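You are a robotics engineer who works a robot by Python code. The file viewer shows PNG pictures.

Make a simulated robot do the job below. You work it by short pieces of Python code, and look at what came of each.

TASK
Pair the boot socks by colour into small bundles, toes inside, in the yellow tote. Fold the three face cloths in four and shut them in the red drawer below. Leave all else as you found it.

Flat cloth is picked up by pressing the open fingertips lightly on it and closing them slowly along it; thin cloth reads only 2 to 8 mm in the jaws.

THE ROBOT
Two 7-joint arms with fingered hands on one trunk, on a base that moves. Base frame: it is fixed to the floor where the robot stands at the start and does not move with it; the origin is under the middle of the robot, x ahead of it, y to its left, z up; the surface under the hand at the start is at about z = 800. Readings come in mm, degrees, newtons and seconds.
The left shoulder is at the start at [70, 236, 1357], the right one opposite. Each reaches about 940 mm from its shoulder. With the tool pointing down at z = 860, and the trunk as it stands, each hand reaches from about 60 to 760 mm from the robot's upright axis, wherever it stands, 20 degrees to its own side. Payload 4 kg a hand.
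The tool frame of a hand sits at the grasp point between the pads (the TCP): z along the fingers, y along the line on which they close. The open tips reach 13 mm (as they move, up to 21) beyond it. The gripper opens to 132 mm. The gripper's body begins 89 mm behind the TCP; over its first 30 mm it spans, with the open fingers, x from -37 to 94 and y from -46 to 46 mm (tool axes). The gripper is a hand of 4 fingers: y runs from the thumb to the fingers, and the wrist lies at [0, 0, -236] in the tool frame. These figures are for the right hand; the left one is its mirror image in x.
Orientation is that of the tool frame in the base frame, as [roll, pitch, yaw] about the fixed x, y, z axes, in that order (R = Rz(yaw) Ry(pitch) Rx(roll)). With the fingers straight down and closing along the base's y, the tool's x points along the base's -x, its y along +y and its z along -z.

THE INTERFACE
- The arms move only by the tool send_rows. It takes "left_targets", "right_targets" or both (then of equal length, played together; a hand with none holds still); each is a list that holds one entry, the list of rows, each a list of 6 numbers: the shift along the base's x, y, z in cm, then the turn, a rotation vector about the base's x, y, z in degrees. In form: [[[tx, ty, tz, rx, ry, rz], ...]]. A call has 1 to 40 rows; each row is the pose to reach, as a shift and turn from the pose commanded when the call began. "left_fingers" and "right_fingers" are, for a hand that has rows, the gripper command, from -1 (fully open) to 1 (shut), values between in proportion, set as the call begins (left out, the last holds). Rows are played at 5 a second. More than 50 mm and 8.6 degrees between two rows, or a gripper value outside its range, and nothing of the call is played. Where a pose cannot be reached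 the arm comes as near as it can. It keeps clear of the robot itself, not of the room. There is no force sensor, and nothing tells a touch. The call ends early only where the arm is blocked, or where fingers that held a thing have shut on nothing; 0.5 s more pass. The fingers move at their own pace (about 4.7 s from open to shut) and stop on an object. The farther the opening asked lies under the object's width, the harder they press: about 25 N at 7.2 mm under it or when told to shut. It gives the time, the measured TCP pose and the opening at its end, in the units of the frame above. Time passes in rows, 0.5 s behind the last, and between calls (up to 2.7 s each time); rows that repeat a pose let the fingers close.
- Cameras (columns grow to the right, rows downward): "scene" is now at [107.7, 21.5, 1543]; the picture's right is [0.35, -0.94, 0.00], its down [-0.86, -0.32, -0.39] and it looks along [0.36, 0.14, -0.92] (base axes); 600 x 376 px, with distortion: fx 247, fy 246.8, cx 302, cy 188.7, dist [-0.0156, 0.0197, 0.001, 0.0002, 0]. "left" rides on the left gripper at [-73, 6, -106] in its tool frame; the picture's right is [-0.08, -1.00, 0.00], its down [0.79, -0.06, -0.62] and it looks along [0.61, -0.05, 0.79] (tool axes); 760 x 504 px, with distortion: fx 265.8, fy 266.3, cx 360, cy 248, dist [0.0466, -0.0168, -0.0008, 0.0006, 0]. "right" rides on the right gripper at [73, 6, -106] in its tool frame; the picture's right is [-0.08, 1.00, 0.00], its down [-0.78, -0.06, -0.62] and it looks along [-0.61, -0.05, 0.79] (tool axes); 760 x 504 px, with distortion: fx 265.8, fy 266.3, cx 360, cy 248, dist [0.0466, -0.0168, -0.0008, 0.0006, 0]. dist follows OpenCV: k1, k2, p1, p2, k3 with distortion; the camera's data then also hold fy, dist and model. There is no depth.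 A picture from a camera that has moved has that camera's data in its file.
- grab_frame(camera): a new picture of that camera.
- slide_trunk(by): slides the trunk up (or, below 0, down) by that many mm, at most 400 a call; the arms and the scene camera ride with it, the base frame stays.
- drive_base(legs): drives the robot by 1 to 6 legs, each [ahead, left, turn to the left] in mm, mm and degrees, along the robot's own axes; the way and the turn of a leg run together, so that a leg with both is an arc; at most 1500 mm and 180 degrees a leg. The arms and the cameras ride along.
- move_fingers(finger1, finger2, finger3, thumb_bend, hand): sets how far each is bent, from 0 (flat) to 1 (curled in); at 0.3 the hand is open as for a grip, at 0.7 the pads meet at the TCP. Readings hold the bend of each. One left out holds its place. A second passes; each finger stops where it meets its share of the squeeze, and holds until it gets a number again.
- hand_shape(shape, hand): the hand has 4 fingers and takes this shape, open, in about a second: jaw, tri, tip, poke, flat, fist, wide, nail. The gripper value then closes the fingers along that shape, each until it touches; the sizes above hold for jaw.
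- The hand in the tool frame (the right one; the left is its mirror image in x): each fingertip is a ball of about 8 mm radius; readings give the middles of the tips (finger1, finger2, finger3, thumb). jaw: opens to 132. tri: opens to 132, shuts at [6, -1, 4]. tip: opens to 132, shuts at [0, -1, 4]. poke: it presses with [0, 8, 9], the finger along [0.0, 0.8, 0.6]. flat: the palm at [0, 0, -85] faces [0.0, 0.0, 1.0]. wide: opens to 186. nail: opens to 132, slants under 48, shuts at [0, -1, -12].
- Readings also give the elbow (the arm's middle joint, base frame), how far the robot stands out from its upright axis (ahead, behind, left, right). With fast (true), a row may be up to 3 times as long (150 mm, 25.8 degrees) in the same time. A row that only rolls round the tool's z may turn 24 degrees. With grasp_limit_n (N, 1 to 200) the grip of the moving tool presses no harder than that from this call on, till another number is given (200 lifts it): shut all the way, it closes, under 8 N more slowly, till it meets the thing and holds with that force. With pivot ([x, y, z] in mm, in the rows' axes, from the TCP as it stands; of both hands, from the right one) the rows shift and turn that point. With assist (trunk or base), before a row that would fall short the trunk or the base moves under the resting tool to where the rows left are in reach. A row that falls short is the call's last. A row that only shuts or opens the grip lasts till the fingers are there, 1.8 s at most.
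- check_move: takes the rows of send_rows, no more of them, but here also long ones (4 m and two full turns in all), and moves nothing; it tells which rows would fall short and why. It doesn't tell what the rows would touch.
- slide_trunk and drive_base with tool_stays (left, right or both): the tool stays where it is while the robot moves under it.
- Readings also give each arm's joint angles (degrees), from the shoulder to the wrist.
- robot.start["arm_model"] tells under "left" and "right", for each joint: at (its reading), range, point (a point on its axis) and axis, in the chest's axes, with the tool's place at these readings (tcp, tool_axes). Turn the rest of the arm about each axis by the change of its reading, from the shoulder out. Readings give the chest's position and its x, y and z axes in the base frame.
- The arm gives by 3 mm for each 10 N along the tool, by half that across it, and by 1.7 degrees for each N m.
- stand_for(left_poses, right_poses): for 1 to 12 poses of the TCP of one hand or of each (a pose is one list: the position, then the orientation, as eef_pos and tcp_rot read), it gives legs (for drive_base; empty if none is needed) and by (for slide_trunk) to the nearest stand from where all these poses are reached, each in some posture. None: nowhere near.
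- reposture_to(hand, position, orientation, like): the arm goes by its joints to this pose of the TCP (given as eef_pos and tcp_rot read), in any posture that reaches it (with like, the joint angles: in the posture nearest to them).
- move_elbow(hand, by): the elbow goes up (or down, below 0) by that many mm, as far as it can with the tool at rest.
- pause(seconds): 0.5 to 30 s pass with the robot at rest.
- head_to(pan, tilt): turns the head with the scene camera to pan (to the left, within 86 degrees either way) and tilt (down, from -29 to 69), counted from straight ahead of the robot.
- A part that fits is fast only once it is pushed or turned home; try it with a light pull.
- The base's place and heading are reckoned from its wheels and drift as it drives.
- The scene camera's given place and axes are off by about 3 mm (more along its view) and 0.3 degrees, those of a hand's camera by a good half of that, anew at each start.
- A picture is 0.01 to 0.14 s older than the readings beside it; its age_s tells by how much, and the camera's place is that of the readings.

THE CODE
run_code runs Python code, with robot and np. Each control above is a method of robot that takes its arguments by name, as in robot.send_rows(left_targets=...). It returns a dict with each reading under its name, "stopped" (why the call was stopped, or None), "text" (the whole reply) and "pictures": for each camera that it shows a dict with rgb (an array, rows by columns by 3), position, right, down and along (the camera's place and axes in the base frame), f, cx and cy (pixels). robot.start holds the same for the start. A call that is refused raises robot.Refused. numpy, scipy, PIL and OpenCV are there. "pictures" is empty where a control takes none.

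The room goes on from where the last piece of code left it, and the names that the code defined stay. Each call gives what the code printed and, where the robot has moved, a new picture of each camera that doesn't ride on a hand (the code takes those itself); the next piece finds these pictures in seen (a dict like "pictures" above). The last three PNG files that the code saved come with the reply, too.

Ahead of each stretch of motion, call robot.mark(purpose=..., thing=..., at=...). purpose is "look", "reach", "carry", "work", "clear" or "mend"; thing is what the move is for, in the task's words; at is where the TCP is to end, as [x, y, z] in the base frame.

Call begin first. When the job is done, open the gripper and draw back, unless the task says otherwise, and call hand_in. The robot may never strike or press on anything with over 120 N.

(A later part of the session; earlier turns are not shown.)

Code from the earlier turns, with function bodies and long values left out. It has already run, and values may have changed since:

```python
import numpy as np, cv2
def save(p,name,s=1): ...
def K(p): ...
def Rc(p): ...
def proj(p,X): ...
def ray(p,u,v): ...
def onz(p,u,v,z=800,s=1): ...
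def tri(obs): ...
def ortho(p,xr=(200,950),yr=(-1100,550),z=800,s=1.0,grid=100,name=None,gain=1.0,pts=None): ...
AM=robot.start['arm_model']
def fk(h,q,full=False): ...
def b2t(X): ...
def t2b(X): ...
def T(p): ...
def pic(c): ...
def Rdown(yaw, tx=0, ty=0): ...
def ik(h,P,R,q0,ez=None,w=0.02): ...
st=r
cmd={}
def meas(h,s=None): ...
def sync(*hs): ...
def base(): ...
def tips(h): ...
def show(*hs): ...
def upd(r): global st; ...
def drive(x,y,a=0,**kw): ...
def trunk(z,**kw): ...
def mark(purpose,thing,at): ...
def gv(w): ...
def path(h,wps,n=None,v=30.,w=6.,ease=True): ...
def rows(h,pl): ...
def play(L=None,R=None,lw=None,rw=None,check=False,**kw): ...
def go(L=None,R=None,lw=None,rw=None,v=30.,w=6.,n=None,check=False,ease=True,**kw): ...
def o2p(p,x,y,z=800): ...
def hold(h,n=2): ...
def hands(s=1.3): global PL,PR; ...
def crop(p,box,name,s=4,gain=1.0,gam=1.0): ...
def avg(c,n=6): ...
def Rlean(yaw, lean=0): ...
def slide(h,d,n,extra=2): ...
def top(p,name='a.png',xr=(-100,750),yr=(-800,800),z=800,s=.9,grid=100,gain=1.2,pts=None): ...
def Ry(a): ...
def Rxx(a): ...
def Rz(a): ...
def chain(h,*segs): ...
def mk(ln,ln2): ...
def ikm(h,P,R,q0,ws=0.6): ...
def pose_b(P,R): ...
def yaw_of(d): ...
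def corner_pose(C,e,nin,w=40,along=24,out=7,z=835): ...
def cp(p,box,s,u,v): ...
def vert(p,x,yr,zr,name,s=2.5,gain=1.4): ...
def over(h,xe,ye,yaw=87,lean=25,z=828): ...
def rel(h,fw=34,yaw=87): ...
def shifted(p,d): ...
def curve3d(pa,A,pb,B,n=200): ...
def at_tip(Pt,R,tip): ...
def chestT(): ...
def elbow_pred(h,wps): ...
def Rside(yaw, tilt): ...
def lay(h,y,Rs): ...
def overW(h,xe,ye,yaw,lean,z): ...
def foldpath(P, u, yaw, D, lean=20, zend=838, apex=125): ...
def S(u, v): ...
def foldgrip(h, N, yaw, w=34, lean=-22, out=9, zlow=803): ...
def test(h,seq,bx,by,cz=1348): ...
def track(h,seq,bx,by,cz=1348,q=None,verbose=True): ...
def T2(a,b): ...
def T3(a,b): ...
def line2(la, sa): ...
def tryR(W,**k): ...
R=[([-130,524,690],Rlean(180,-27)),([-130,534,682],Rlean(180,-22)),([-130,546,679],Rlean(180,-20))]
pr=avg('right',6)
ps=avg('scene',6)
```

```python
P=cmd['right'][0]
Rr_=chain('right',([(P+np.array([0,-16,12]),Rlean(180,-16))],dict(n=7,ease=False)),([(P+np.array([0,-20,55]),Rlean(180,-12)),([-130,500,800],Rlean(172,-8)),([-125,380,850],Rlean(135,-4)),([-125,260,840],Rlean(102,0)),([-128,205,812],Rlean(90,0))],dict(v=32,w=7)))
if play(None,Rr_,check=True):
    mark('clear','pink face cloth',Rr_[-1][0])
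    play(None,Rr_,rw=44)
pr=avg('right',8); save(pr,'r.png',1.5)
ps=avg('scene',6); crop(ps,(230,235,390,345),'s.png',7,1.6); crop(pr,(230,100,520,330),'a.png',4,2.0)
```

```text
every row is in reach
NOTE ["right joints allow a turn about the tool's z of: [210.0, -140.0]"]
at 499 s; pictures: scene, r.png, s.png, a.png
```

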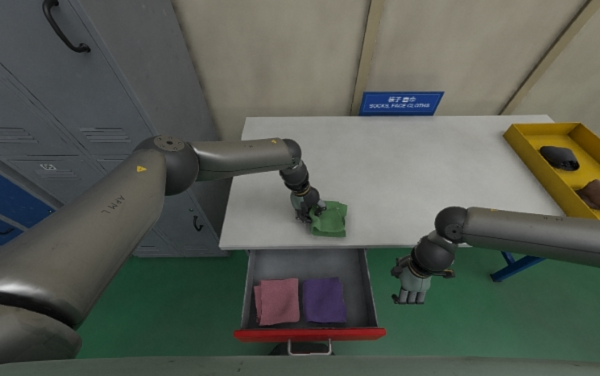

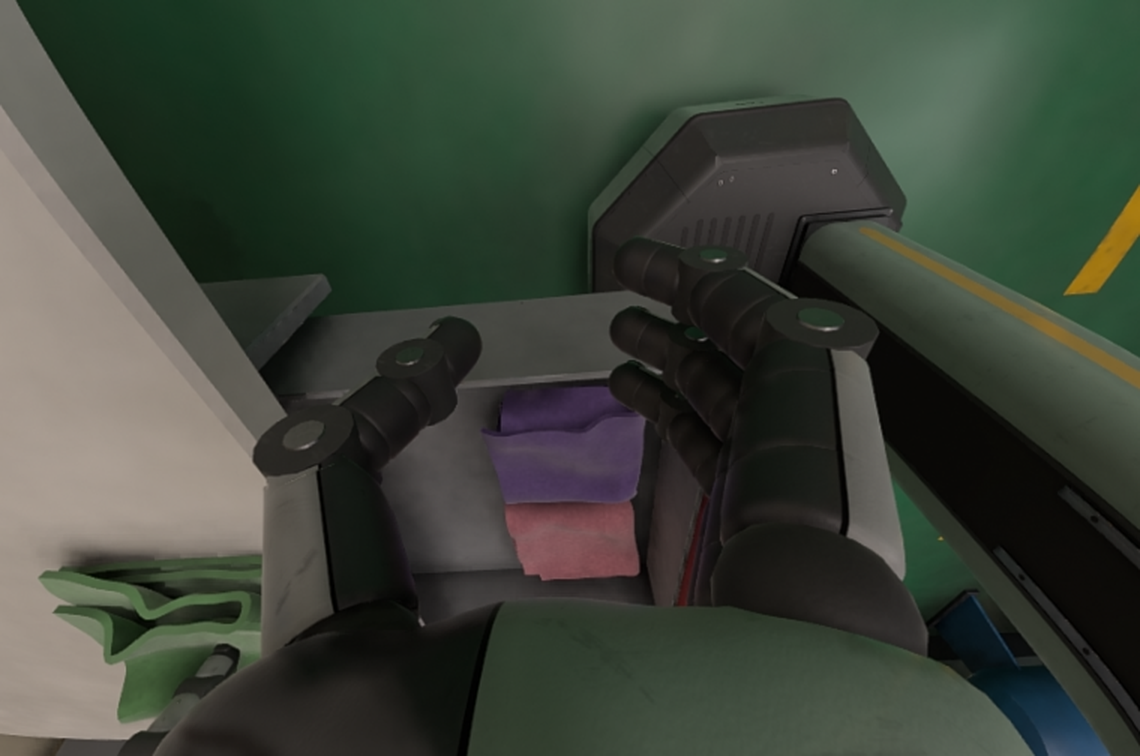

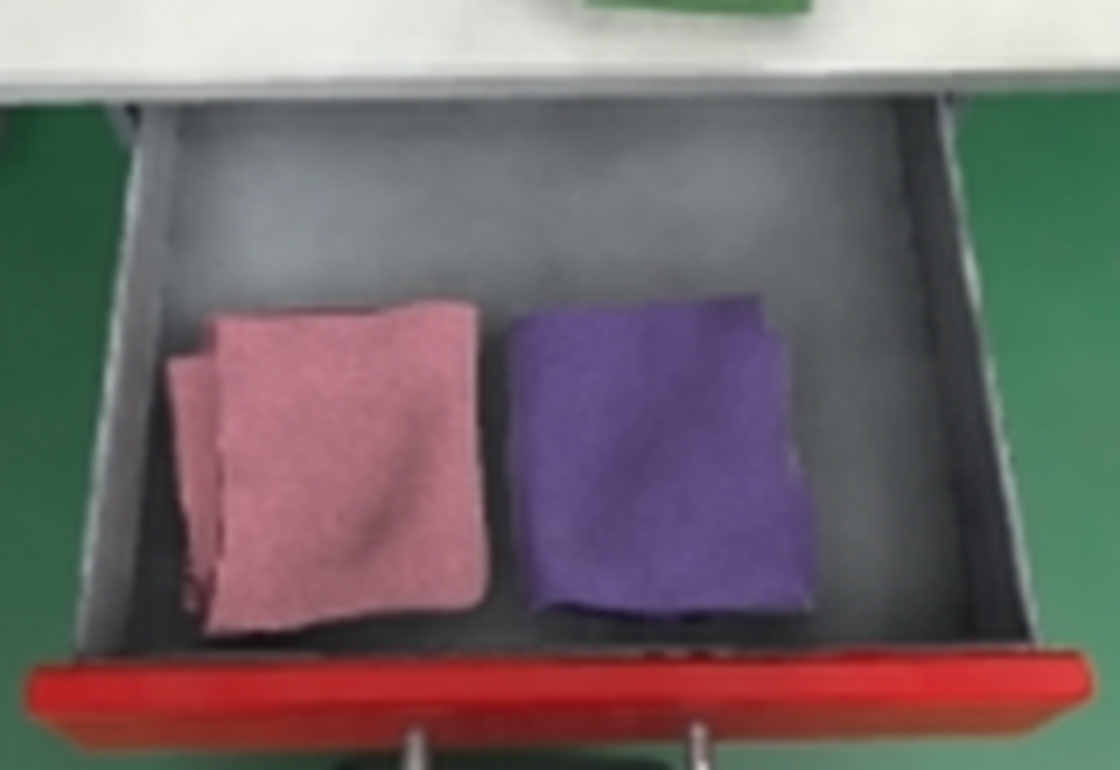

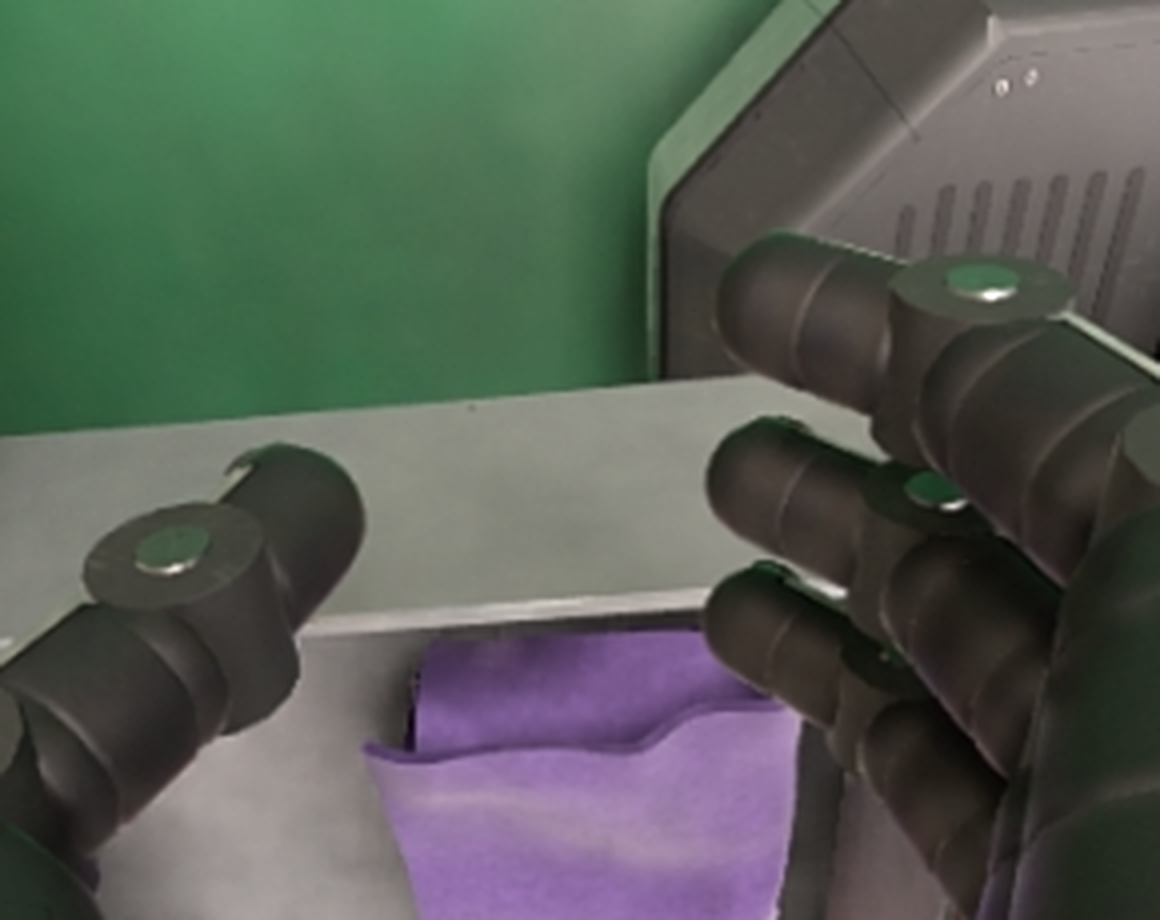

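```python
show()
ps=pic('scene'); save(ps,'s.png',2)
pr=avg('right',3); save(pr,'r.png',1.6)
pl=pic('left'); save(pl,'l.png',1.3)
import inspect
```

```text
left [115.  454.2 822.5] err [1.7 0.5 0.9] 0.3 w 13.6 bend [0.7, 0.67, 0.69, 0.66] q [77, 3, -114, 56, -49, 10, -122]
    tips [[-23.3, 10.1, 2.8], [0.1, 14.3, 5.0], [22.7, 11.6, 3.4], [-0.1, -14.1, 2.5]] low [809.1 806.  808.3 815.7]
right [-126.9  204.8  811.5] err [ 1.1 -0.2 -0.5] 0.2 w 43.8 bend [0.57, 0.57, 0.57, 0.57] q [64, 60, -105, 117, -60, -28, -39]
    tips [[22.9, 30.0, 4.9], [0.1, 29.8, 5.3], [-23.2, 30.0, 5.6], [0.0, -30.5, 2.5]] low [798.7 798.3 798.  800.9]
t 498.9 base [-475.9  493.3    0.1] chest z 1350.9
at 499 s; pictures: s.png, r.png, l.png
```

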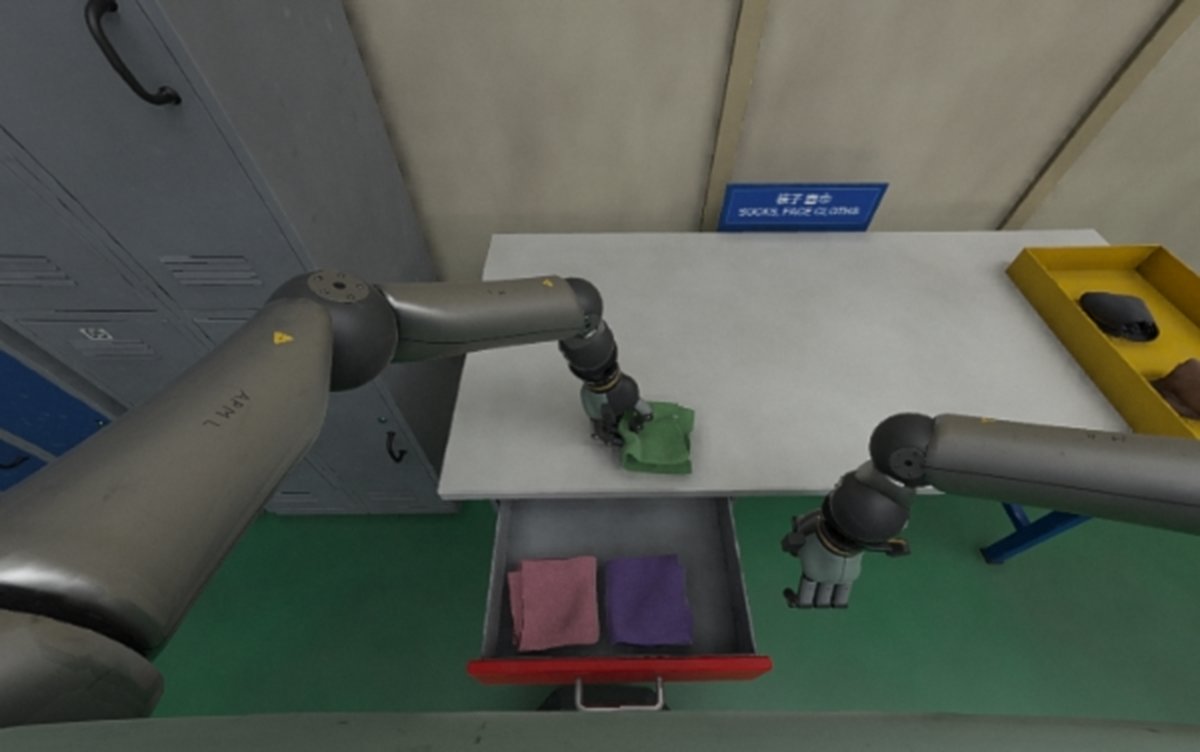

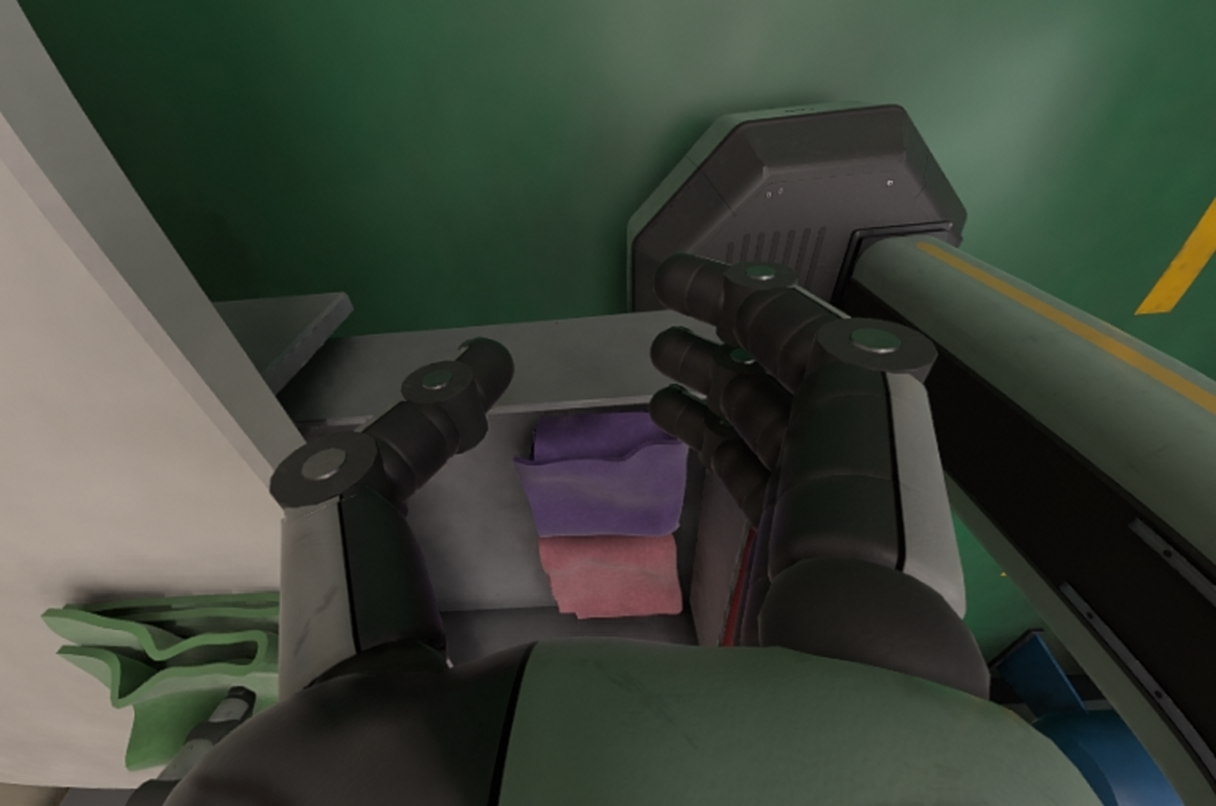

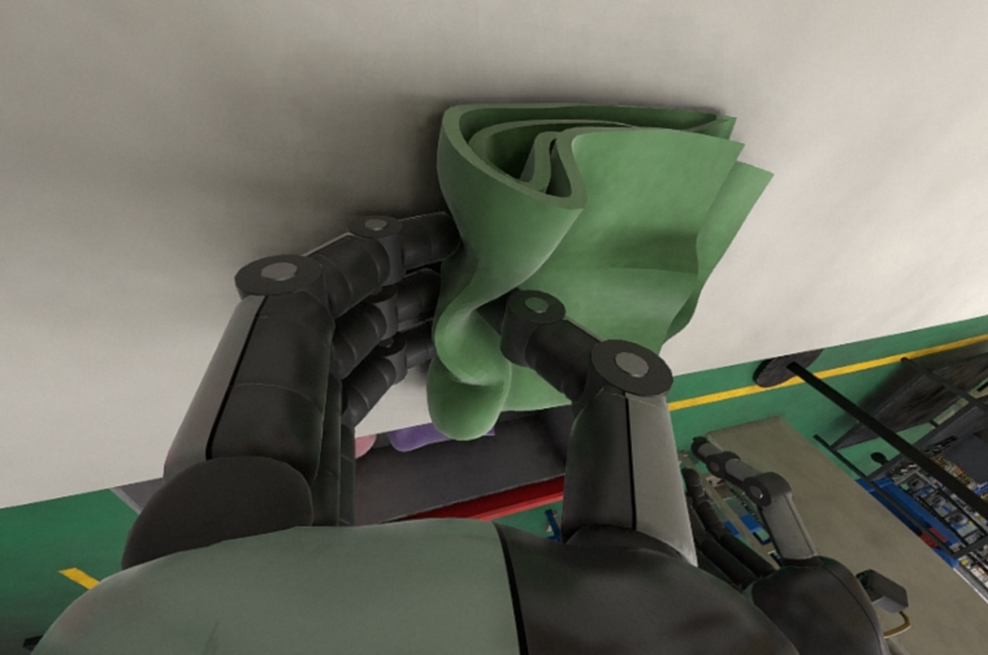

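```python
pr=avg('right',8); crop(pr,(300,235,450,400),'r.png',6,2.0)
ps=avg('scene',8); crop(ps,(230,235,390,345),'s.png',7,1.6)
print(pr['position'],ps['position'])
```

```text
[-132.6  130.4  918.3] [-343.2  488.7 1554.8]
at 499 s; pictures: r.png, s.png
```

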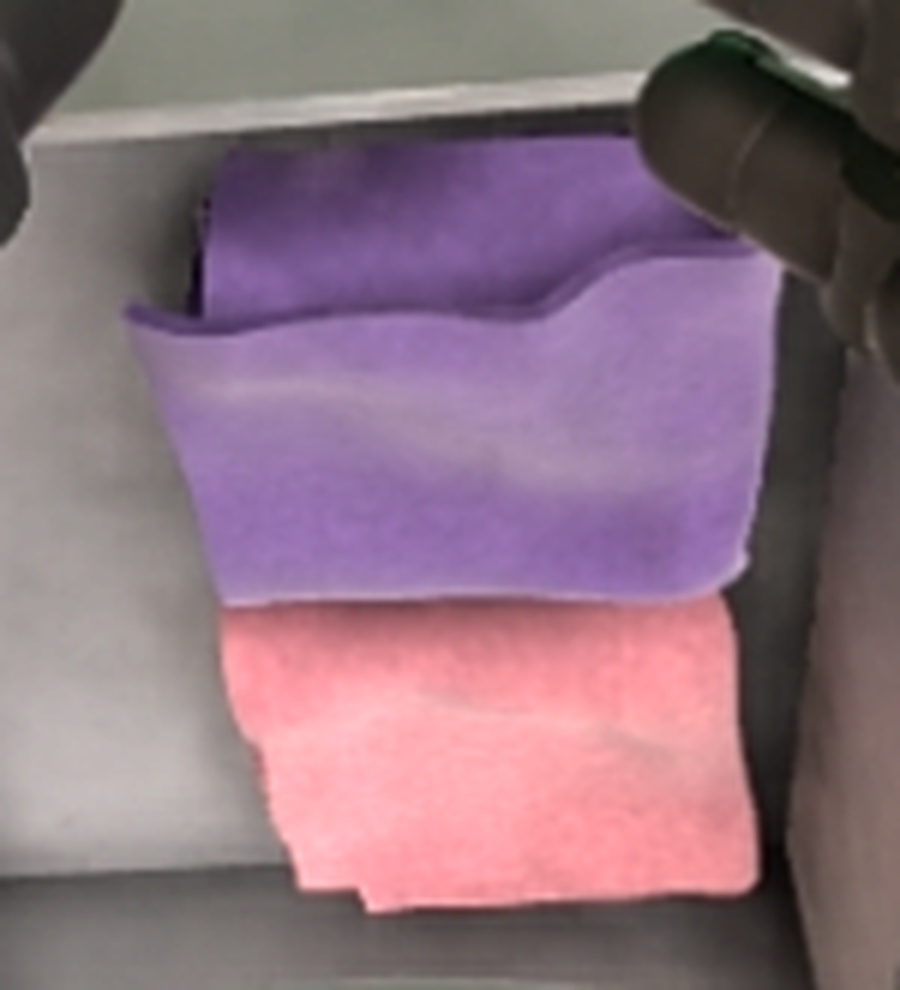

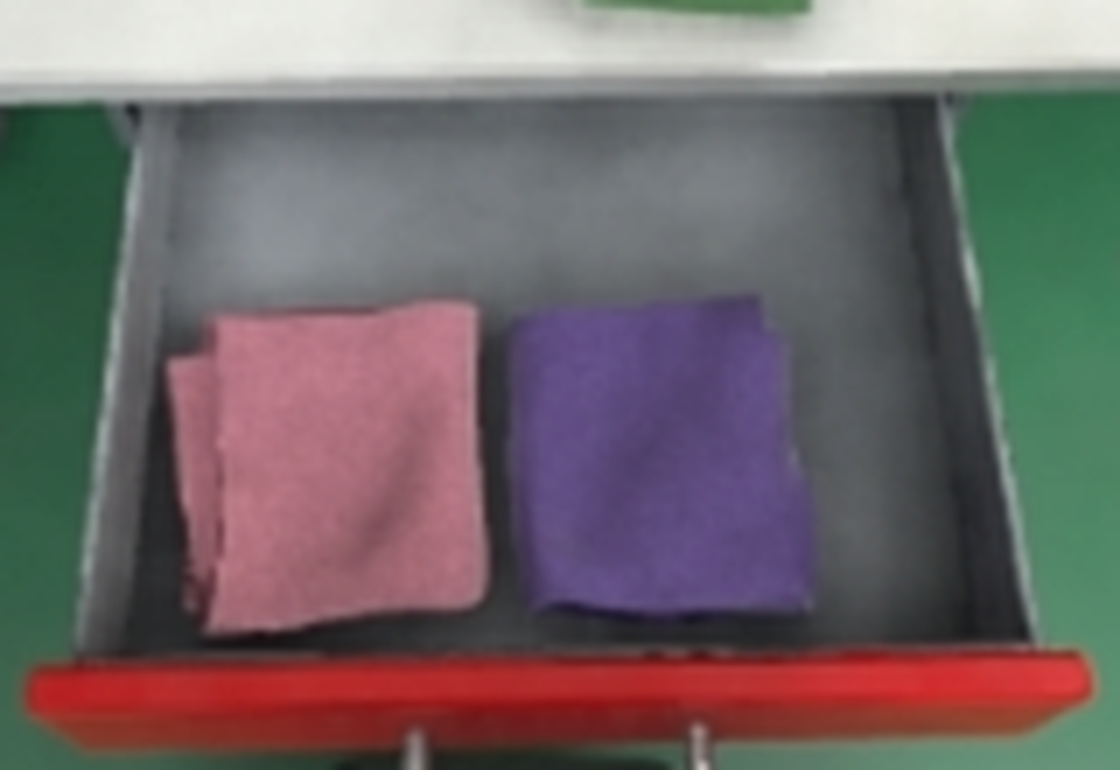

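```python
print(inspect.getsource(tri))
bs=(230,235,390,345); br=(300,235,450,400)
print(tri(cp(ps,bs,7,760,296),cp(pr,br,6,125,315)))
print(tri(cp(ps,bs,7,808,608),cp(pr,br,6,780,258)))
print(tri(cp(ps,bs,7,512,322),cp(pr,br,6,222,603)))
for u,v in [(225,150),(450,140),(630,130),(205,200),(205,310)]:
    print([onz(*cp(pr,br,6,u,v),z=z).round() for z in (647,655,665,680)])
names=[(k,np.round(v['position'])) for k,v in globals().items() if isinstance(v,dict) and 'rgb' in v]
print(names)
import os,glob
print(sorted(glob.glob('*.png'),key=os.path.getmtime))
```

```text
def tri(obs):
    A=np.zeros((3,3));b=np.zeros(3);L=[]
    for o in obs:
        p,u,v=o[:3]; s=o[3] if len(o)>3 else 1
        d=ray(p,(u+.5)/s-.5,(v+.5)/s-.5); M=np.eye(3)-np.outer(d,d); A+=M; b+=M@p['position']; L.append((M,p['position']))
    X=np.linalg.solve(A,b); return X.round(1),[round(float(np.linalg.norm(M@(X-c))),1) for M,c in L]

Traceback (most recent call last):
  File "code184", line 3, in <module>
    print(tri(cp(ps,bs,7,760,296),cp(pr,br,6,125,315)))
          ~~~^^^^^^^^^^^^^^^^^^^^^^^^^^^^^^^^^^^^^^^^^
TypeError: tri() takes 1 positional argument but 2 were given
at 499 s; pictures: none, as the robot has not moved
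```

```python
print(tri([cp(ps,bs,7,760,296),cp(pr,br,6,125,315)]))
print(tri([cp(ps,bs,7,808,608),cp(pr,br,6,780,258)]))
print(tri([cp(ps,bs,7,512,322),cp(pr,br,6,222,603)]))
for u,v in [(225,150),(450,140),(630,130),(205,200),(205,310)]:
    print([onz(*cp(pr,br,6,u,v),z=z).round() for z in (647,655,665,680)])
names=[(k,np.round(v['position'])) for k,v in list(globals().items()) if isinstance(v,dict) and 'rgb' in v]
print(names)
import os,glob
print(sorted(glob.glob('*.png'),key=os.path.getmtime))
```

```text
(array([-63.8, 364.4, 693.3]), [2.4, 2.4])
(array([-198.2,  356.1,  694.7]), [1.4, 1.4])
(array([-68.7, 487. , 677.6]), [0.2, 0.2])
[array([-84., 361., 647.]), array([-86., 354., 655.]), array([-87., 346., 665.]), array([-90., 333., 680.])]
[array([-135.,  362.,  647.]), array([-134.,  355.,  655.]), array([-134.,  347.,  665.]), array([-134.,  334.,  680.])]
[array([-174.,  363.,  647.]), array([-173.,  356.,  655.]), array([-172.,  347.,  665.]), array([-169.,  334.,  680.])]
[array([-77., 376., 647.]), array([-79., 368., 655.]), array([-81., 359., 665.]), array([-84., 346., 680.])]
[array([-72., 411., 647.]), array([-74., 403., 655.]), array([-76., 393., 665.]), array([-80., 377., 680.])]
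[('p', array([-220.,  505., 1548.])), ('S0', array([ 108.,   22., 1543.])), ('L0', array([422., 346., 924.])), ('R0', array([ 410.,  -24., 1015.])), ('S1', array([ 118.,  -44., 1566.])), ('S2', array([-482.,  -21., 1674.])), ('R2', array([-221., -105., 1115.])), ('L2', array([-386.,  419., 1024.])), ('pl', array([189., 487., 923.])), ('ps', array([-343.,  489., 1555.])), ('pr', array([-133.,  130.,  918.])), ('prA', array([ 128.,  320., 1034.])), ('plB', array([ 440.,  623., 1038.])), ('prB', array([ 395.,  275., 1034.])), ('plC', array([410., 553., 978.])), ('psD', array([-343.,  489., 1555.])), ('prD', array([ -48.,  213., 1056.]))]
['scene.png', 'c.png', 'left.png', 'right.png', 'b.png', 'a.png', 'l.png', 'r.png', 's.png']
at 499 s; pictures: none, as the robot has not moved
```

```python
top(ps,'a.png',(-260,20),(250,690),z=668,s=2.6,grid=50,gain=1.6)
print(st['left_elbow'] if 'left_elbow' in st else [k for k in st.keys()])
for j in robot.start['arm_model']['right']['joints'] if 'joints' in robot.start['arm_model']['right'] else []: print(j['range'])
for lean in (-15,-25,-35):
    print('lean',lean)
    go(R=[((-125,330,830),Rlean(40,-8)),((-122,470,760),Rlean(0,-15)),((-122,440,668),Rlean(0,-15)),((-122,380,830),Rlean(0,lean)),((-122,310,810),Rlean(0,lean)),((-122,415,740),Rlean(0,lean)),((-122,465,680),Rlean(0,max(lean,-22)))],v=45,w=8,check=True,ease=False)
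```

```text
[256.1, 464.1, 1259.0]
lean -15
every row is in reach
lean -25
every row is in reach
lean -35
every row is in reach
at 499 s; pictures: scene, a.png
```

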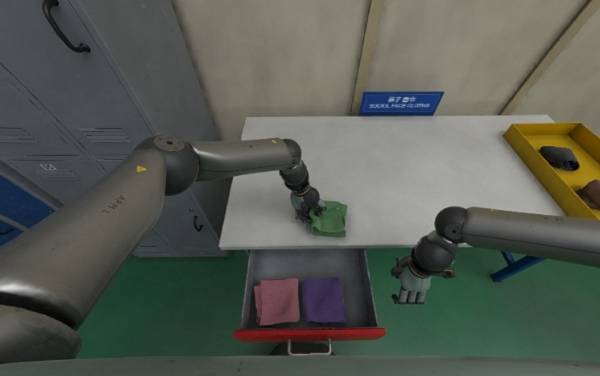

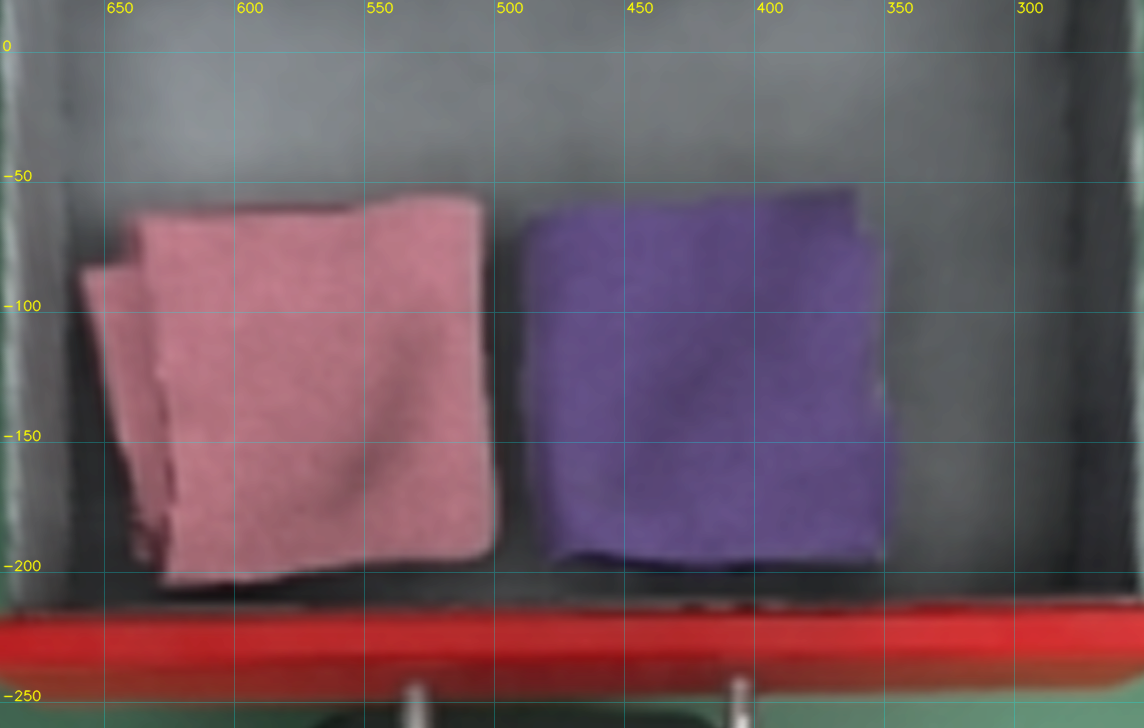

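```python
print(AM['right']['range'])
seq=[('a',(-125,330,835),Rlean(40,-8)),('b',(-122,470,760),Rlean(0,-15)),('grip',(-122,440,668),Rlean(0,-15)),('up',(-122,380,830),Rlean(0,-30)),('start',(-122,310,810),Rlean(0,-38)),('mid',(-122,415,740),Rlean(0,-38)),('end',(-122,465,680),Rlean(0,-22))]
track('right',seq,-475.9,493.3,1351)
P,R,nin=foldgrip('right',(-122,488),0,w=50,lean=-15,out=9,zlow=647.5); print(P,nin)
print('thumb',P+R@np.array([0,-33,3]),'cam',P+R@np.array([73,6,-106]))
```

```text
[[-66.0, 170.0], [-23.0, 147.0], [-147.0, 147.0], [2.0, 144.0], [-84.0, 84.0], [-115.0, 115.0], [-172.0, 172.0]]
   a [  68.   33. -107.  118.  -79.  -36.   47.] 0.0 [-123.   93. 1227.]
   b [  66.   -4. -118.   82.  -77.  -20.   92.] 0.0 [ -95.  306. 1199.]
   grip [  59.   -4. -127.   68.  -63.  -20.   81.] 0.0 [-119.  308. 1158.]
   up [  82.   -8. -132.   95.  -80.   -4.  106.] 0.0 [ -70.  328. 1284.]
   start [  81.   -9. -142.   93.  -77.   -2.  106.] 0.0 [ -72.  329. 1273.]
   mid [  63.  -23. -140.   58.  -83.   -1.   93.] 0.0 [-138.  411. 1188.]
   end [  58.  -16. -132.   57.  -70.  -12.   85.] 0.0 [-137.  376. 1162.]
[-122.   466.4  668.9] [-0. -1. -0.]
thumb [-122.   433.8  674.5] cam [-195.   499.6  769.7]
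at 499 s; pictures: none, as the robot has not moved
```

```python
Rg=Rlean(0,-15); wv=54; tipo=[0,wv/2+8,5]
xg=-122
Ppre=at_tip((xg,499,703),Rg,tipo); print(Ppre)
mark('mend','purple face cloth',Ppre)
wp=[((-125,330,835),Rlean(45,-7)),((xg,445,790),Rlean(6,-14)),(Ppre,Rg)]
if go(R=wp,v=32,w=8,check=True):
    go(R=wp,v=32,w=8,rw=wv)
show()
pr=avg('right',4); save(pr,'r.png',1.6)
ps=avg('scene',4); crop(ps,(230,205,390,345),'s.png',6,1.6)
```

```text
[-122.   466.5  716.9]
every row is in reach
NOTE ["right joints allow a turn about the tool's z of: [90.0, -270.0]"]
left [114.9 454.6 822.5] err [1.5 0.8 0.9] 0.3 w 13.6 bend [0.7, 0.67, 0.69, 0.66] q [77, 3, -114, 56, -49, 10, -122]
    tips [[-23.3, 10.1, 2.8], [0.1, 14.3, 5.0], [22.7, 11.6, 3.4], [-0.1, -14.1, 2.5]] low [809.  805.9 808.3 815.8]
right [-120.   466.9  717. ] err [2.  0.5 0.1] 0.2 w 53.9 bend [0.54, 0.54, 0.54, 0.53] q [64, -7, -125, 75, -69, -18, 89]
    tips [[23.7, 33.8, 5.2], [0.3, 35.1, 5.7], [-23.5, 34.4, 5.1], [-0.1, -37.1, 2.9]] low [695.3 694.4 695.  715.9]
t 503.3 base [-475.9  493.3    0.1] chest z 1350.7
at 503 s; pictures: scene, r.png, s.png
```

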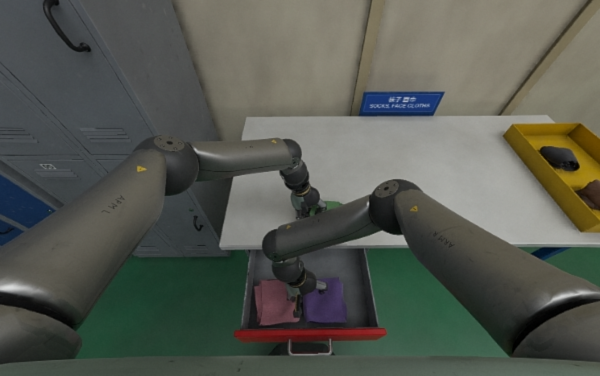

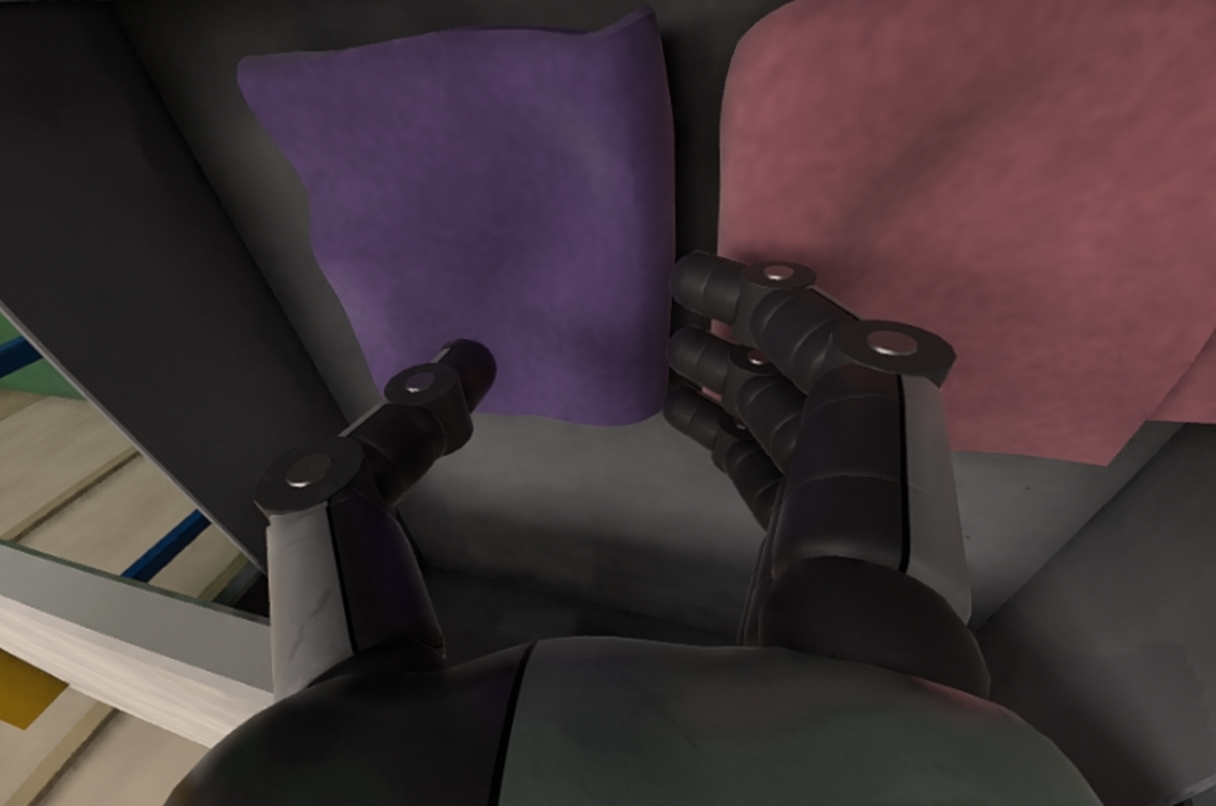

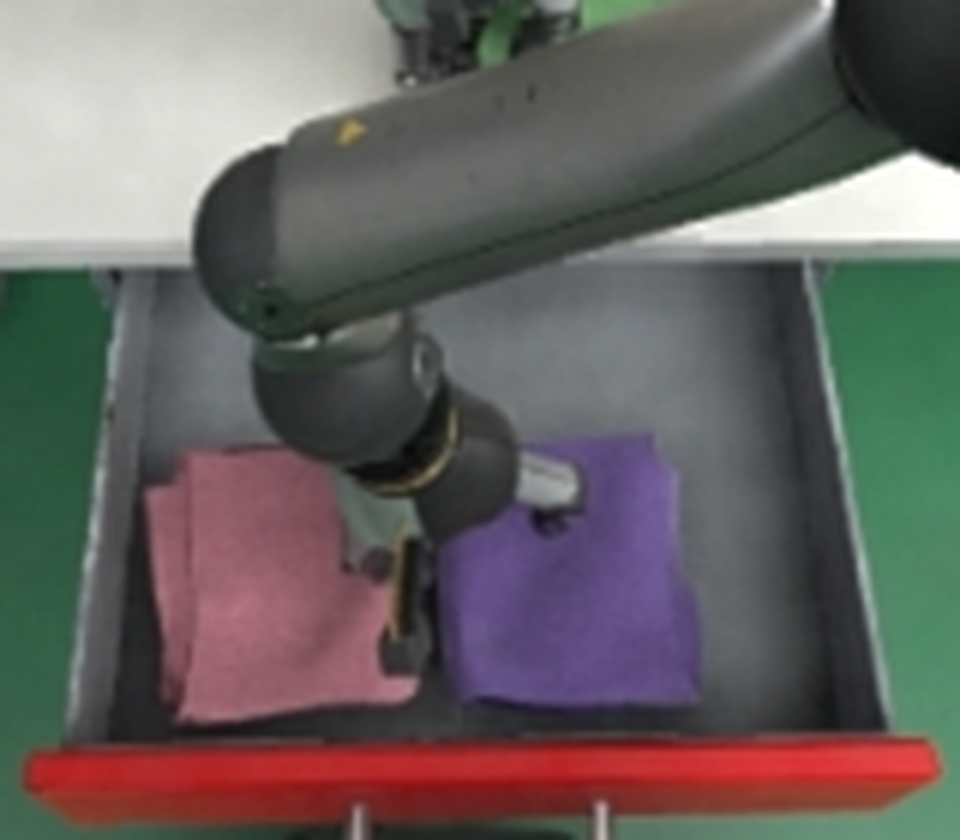

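```python
for u,v in [(660,40),(672,150),(673,260),(668,380),(735,50),(721,150),(718,240),(712,330)]:
    print((u,v),onz(pr,u,v,664,1.6).round())
print(tips('right'))
```

```text
(660, 40) [-195.  481.  664.]
(672, 150) [-169.  486.  664.]
(673, 260) [-135.  489.  664.]
(668, 380) [-82. 490. 664.]
(735, 50) [-191.  501.  664.]
(721, 150) [-168.  501.  664.]
(718, 240) [-142.  503.  664.]
(712, 330) [-107.  506.  664.]
[[-143.7  498.3  703.3]
 [-120.3  499.4  702.4]
 [ -96.5  498.8  703. ]
 [-119.9  430.4  723.9]]
at 503 s; pictures: none, as the robot has not moved
```

```python
xg=-124
W=[(at_tip((xg,495.5,676),Rg,tipo),Rg),(at_tip((xg,492,662),Rg,tipo),Rg),(at_tip((xg,483,655.6),Rg,tipo),Rg)]
mark('mend','purple face cloth',W[-1][0])
go(R=W,n=8)
show()
pr=avg('right',3); save(pr,'r.png',1.6)
ps=avg('scene',3); crop(ps,(230,205,390,345),'s.png',6,1.6)
```

```text
NOTE ["right joints allow a turn about the tool's z of: [270.0, -260.0]"]
left [114.5 455.  822.6] err [1.2 1.3 1. ] 0.3 w 13.6 bend [0.7, 0.67, 0.69, 0.66] q [77, 3, -114, 56, -49, 10, -122]
    tips [[-23.3, 10.1, 2.8], [0.1, 14.3, 5.0], [22.7, 11.6, 3.4], [-0.1, -14.1, 2.5]] low [809.2 806.  808.4 815.9]
right [-122.6  458.   676.7] err [1.4 7.5 7.2] 1.4 w 54.6 bend [0.54, 0.54, 0.54, 0.53] q [59, -5, -124, 69, -65, -21, 82]
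    tips [[23.0, 35.2, 5.3], [0.3, 35.1, 5.7], [-23.5, 34.4, 5.1], [-0.1, -37.1, 2.9]] low [655.4 654.9 655.5 674.6]
t 505.3 base [-475.9  493.4    0.1] chest z 1350.7
at 505 s; pictures: scene, r.png, s.png
```

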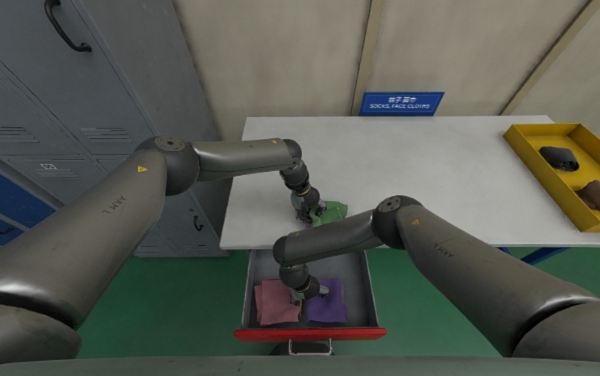

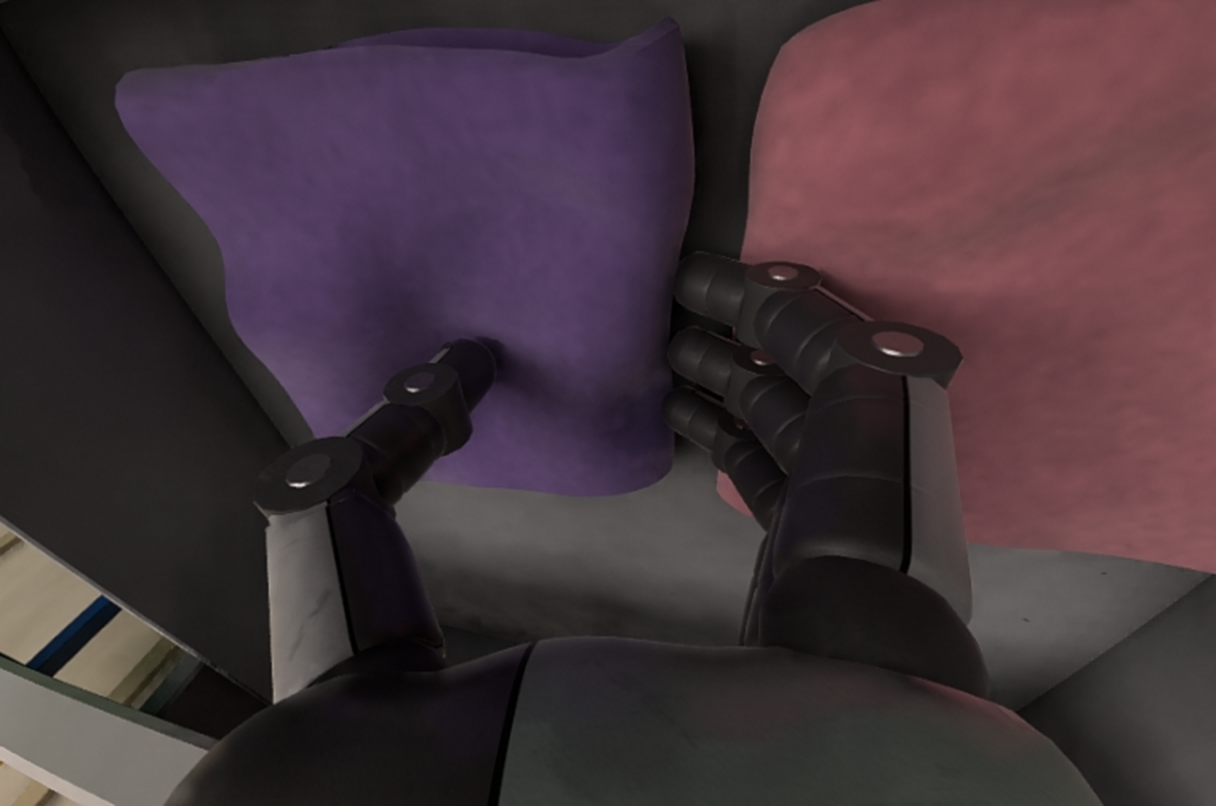

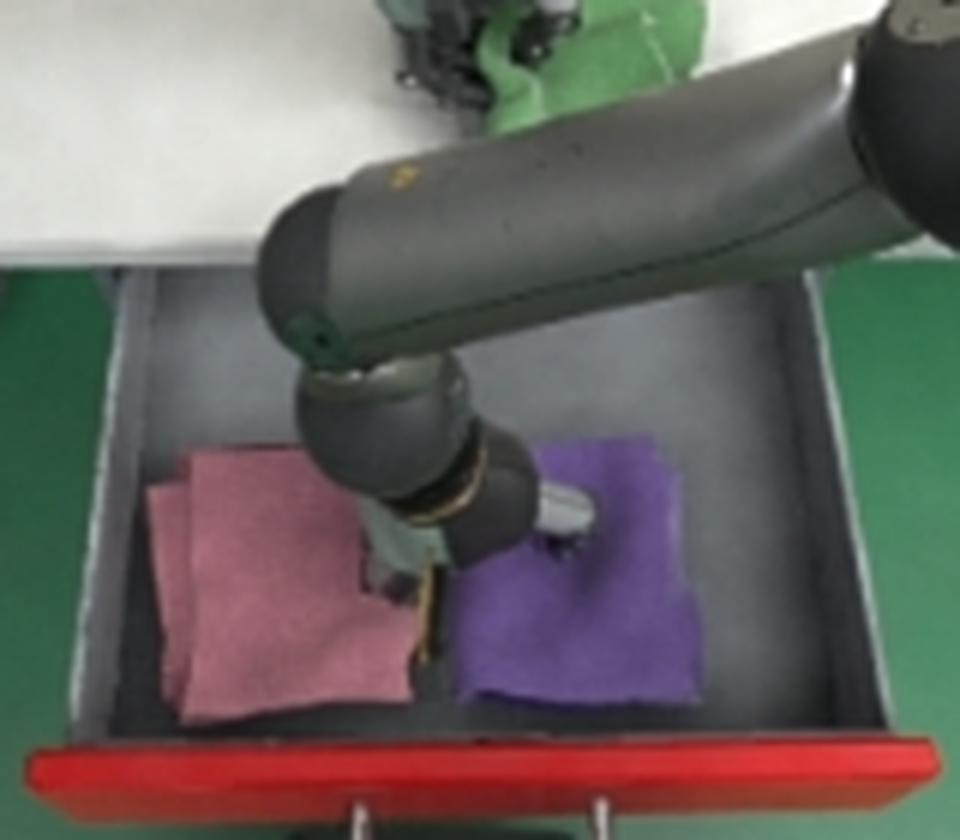

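```python
Rg2=Rlean(0,-11)
W=[(at_tip((xg,488,664),Rg,tipo),Rg),(at_tip((xg,479,663),Rg2,tipo),Rg2),(at_tip((xg,477,659.5),Rg2,tipo),Rg2)]
mark('mend','purple face cloth',W[-1][0])
go(R=W,n=5)
show(); print(tips('right'))
pr=avg('right',3); save(pr,'r.png',1.6)
ps=avg('scene',3); crop(ps,(230,205,390,345),'s.png',6,1.6)
```

```text
NOTE ["right joints allow a turn about the tool's z of: [280.0, -260.0]"]
left [114.7 454.8 822.6] err [1.3 1.  1. ] 0.2 w 13.6 bend [0.7, 0.67, 0.69, 0.66] q [77, 3, -114, 56, -49, 10, -122]
    tips [[-23.3, 10.1, 2.8], [0.1, 14.3, 5.0], [22.7, 11.6, 3.4], [-0.1, -14.1, 2.5]] low [809.2 806.  808.4 815.9]
right [-122.5  447.5  676.2] err [1.5 3.9 5.1] 0.7 w 54.2 bend [0.53, 0.54, 0.54, 0.53] q [60, 0, -124, 75, -61, -23, 80]
    tips [[23.0, 35.2, 5.3], [0.3, 35.1, 5.7], [-23.1, 35.1, 5.0], [-0.1, -35.8, 3.1]] low [656.7 656.3 657.  671.6]
t 506.8 base [-476.   493.4    0.1] chest z 1350.6
[[-145.5  481.1  664.7]
 [-122.8  481.   664.3]
 [ -99.4  481.2  665. ]
 [-122.3  411.7  679.6]]
at 507 s; pictures: scene, r.png, s.png
```

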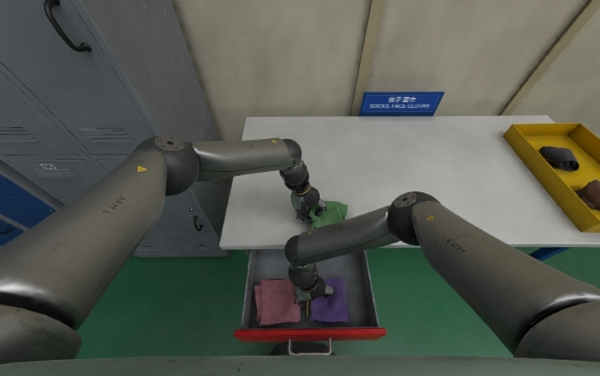

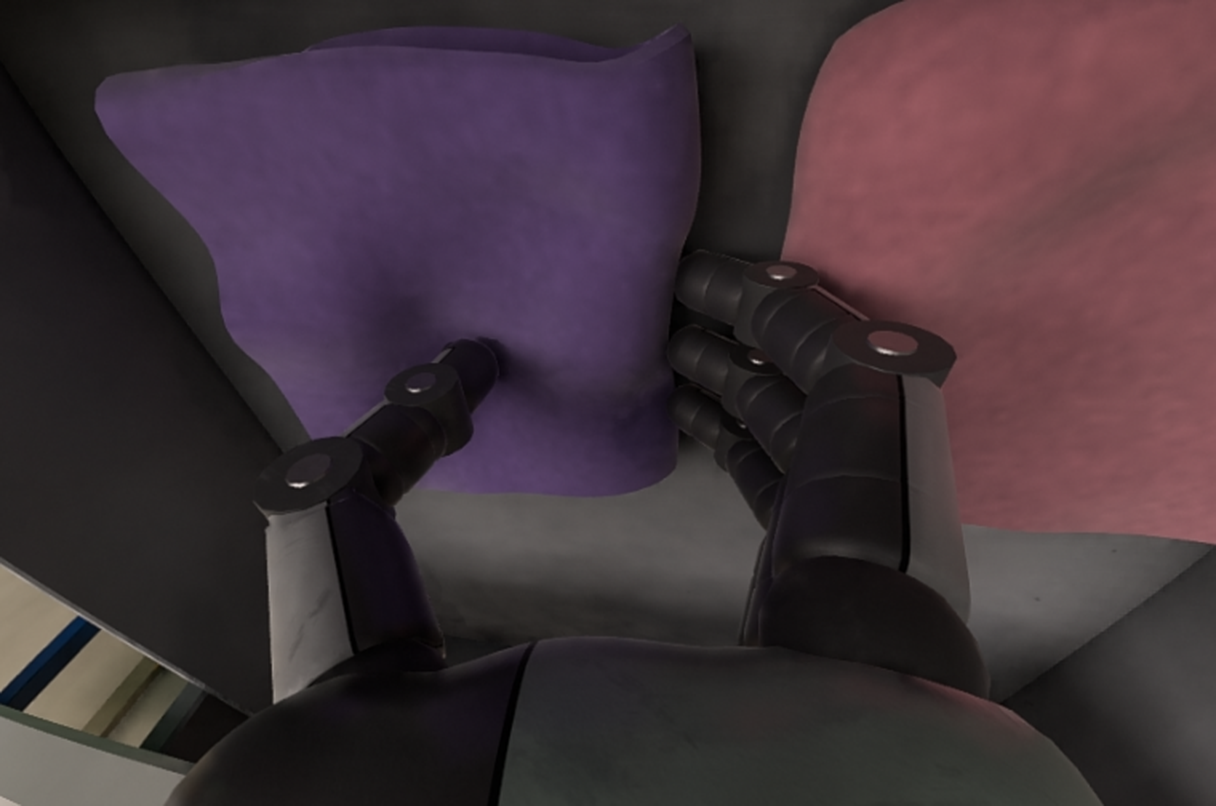

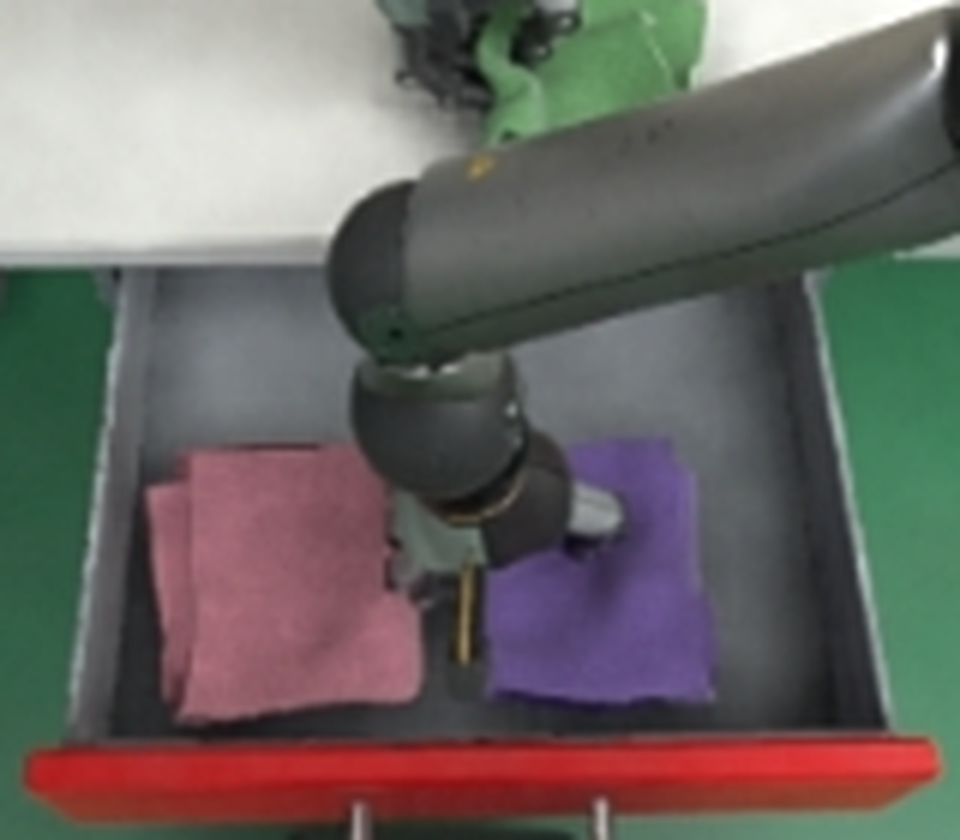

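```python
for u,v in [(100,170),(200,310),(290,435)]:
    d=ray(pr,(u+.5)/1.6-.5,(v+.5)/1.6-.5); t=(272-pr['position'][1])/d[1]; print(pr['position']+t*d)
Pn=meas('right')[0]
P1=np.array([xg,Pn[1]-2,676.3]); P2=np.array([xg,Pn[1]-13,675.0])
mark('mend','purple face cloth',P2)
pl_=chain('right',([(P1,Rlean(0,-12))],dict(n=1)),([(P2,Rlean(0,-14))],dict(n=6,ease=False)))
pl_+= [pl_[-1]]*3
play(R=pl_,rw=5,grasp_limit_n=12)
show(); print(tips('right'))
pr=avg('right',3); save(pr,'r.png',1.6)
ps=avg('scene',3); crop(ps,(230,205,390,345),'s.png',6,1.6)
```

```text
[-175.7  272.   641.2]
[-120.7  272.   639.7]
[-44.2 272.  637.8]
NOTE ["right joints allow a turn about the tool's z of: [280.0, -260.0]"]
left [114.8 454.7 822.5] err [1.4 0.9 0.9] 0.3 w 13.6 bend [0.7, 0.67, 0.69, 0.66] q [77, 3, -114, 56, -49, 10, -122]
    tips [[-23.3, 10.1, 2.8], [0.1, 14.3, 5.0], [22.7, 11.6, 3.4], [-0.1, -14.1, 2.5]] low [809.  805.9 808.3 815.8]
right [-122.3  435.7  676.7] err [1.7 1.2 1.7] 0.4 w 12.9 bend [0.69, 0.67, 0.7, 0.66] q [60, -1, -124, 73, -64, -23, 82]
    tips [[23.2, 10.1, 3.9], [-0.7, 13.7, 5.3], [-23.1, 8.8, 4.1], [-0.3, -14.0, 1.6]] low [662.6 660.3 662.5 670.5]
t 508.9 base [-476.   493.4    0.1] chest z 1350.6
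[[-145.6  444.5  670.6]
 [-121.7  447.7  668.3]
 [ -99.3  443.3  670.5]
 [-122.   421.7  678.5]]
at 509 s; pictures: scene, r.png, s.png
```

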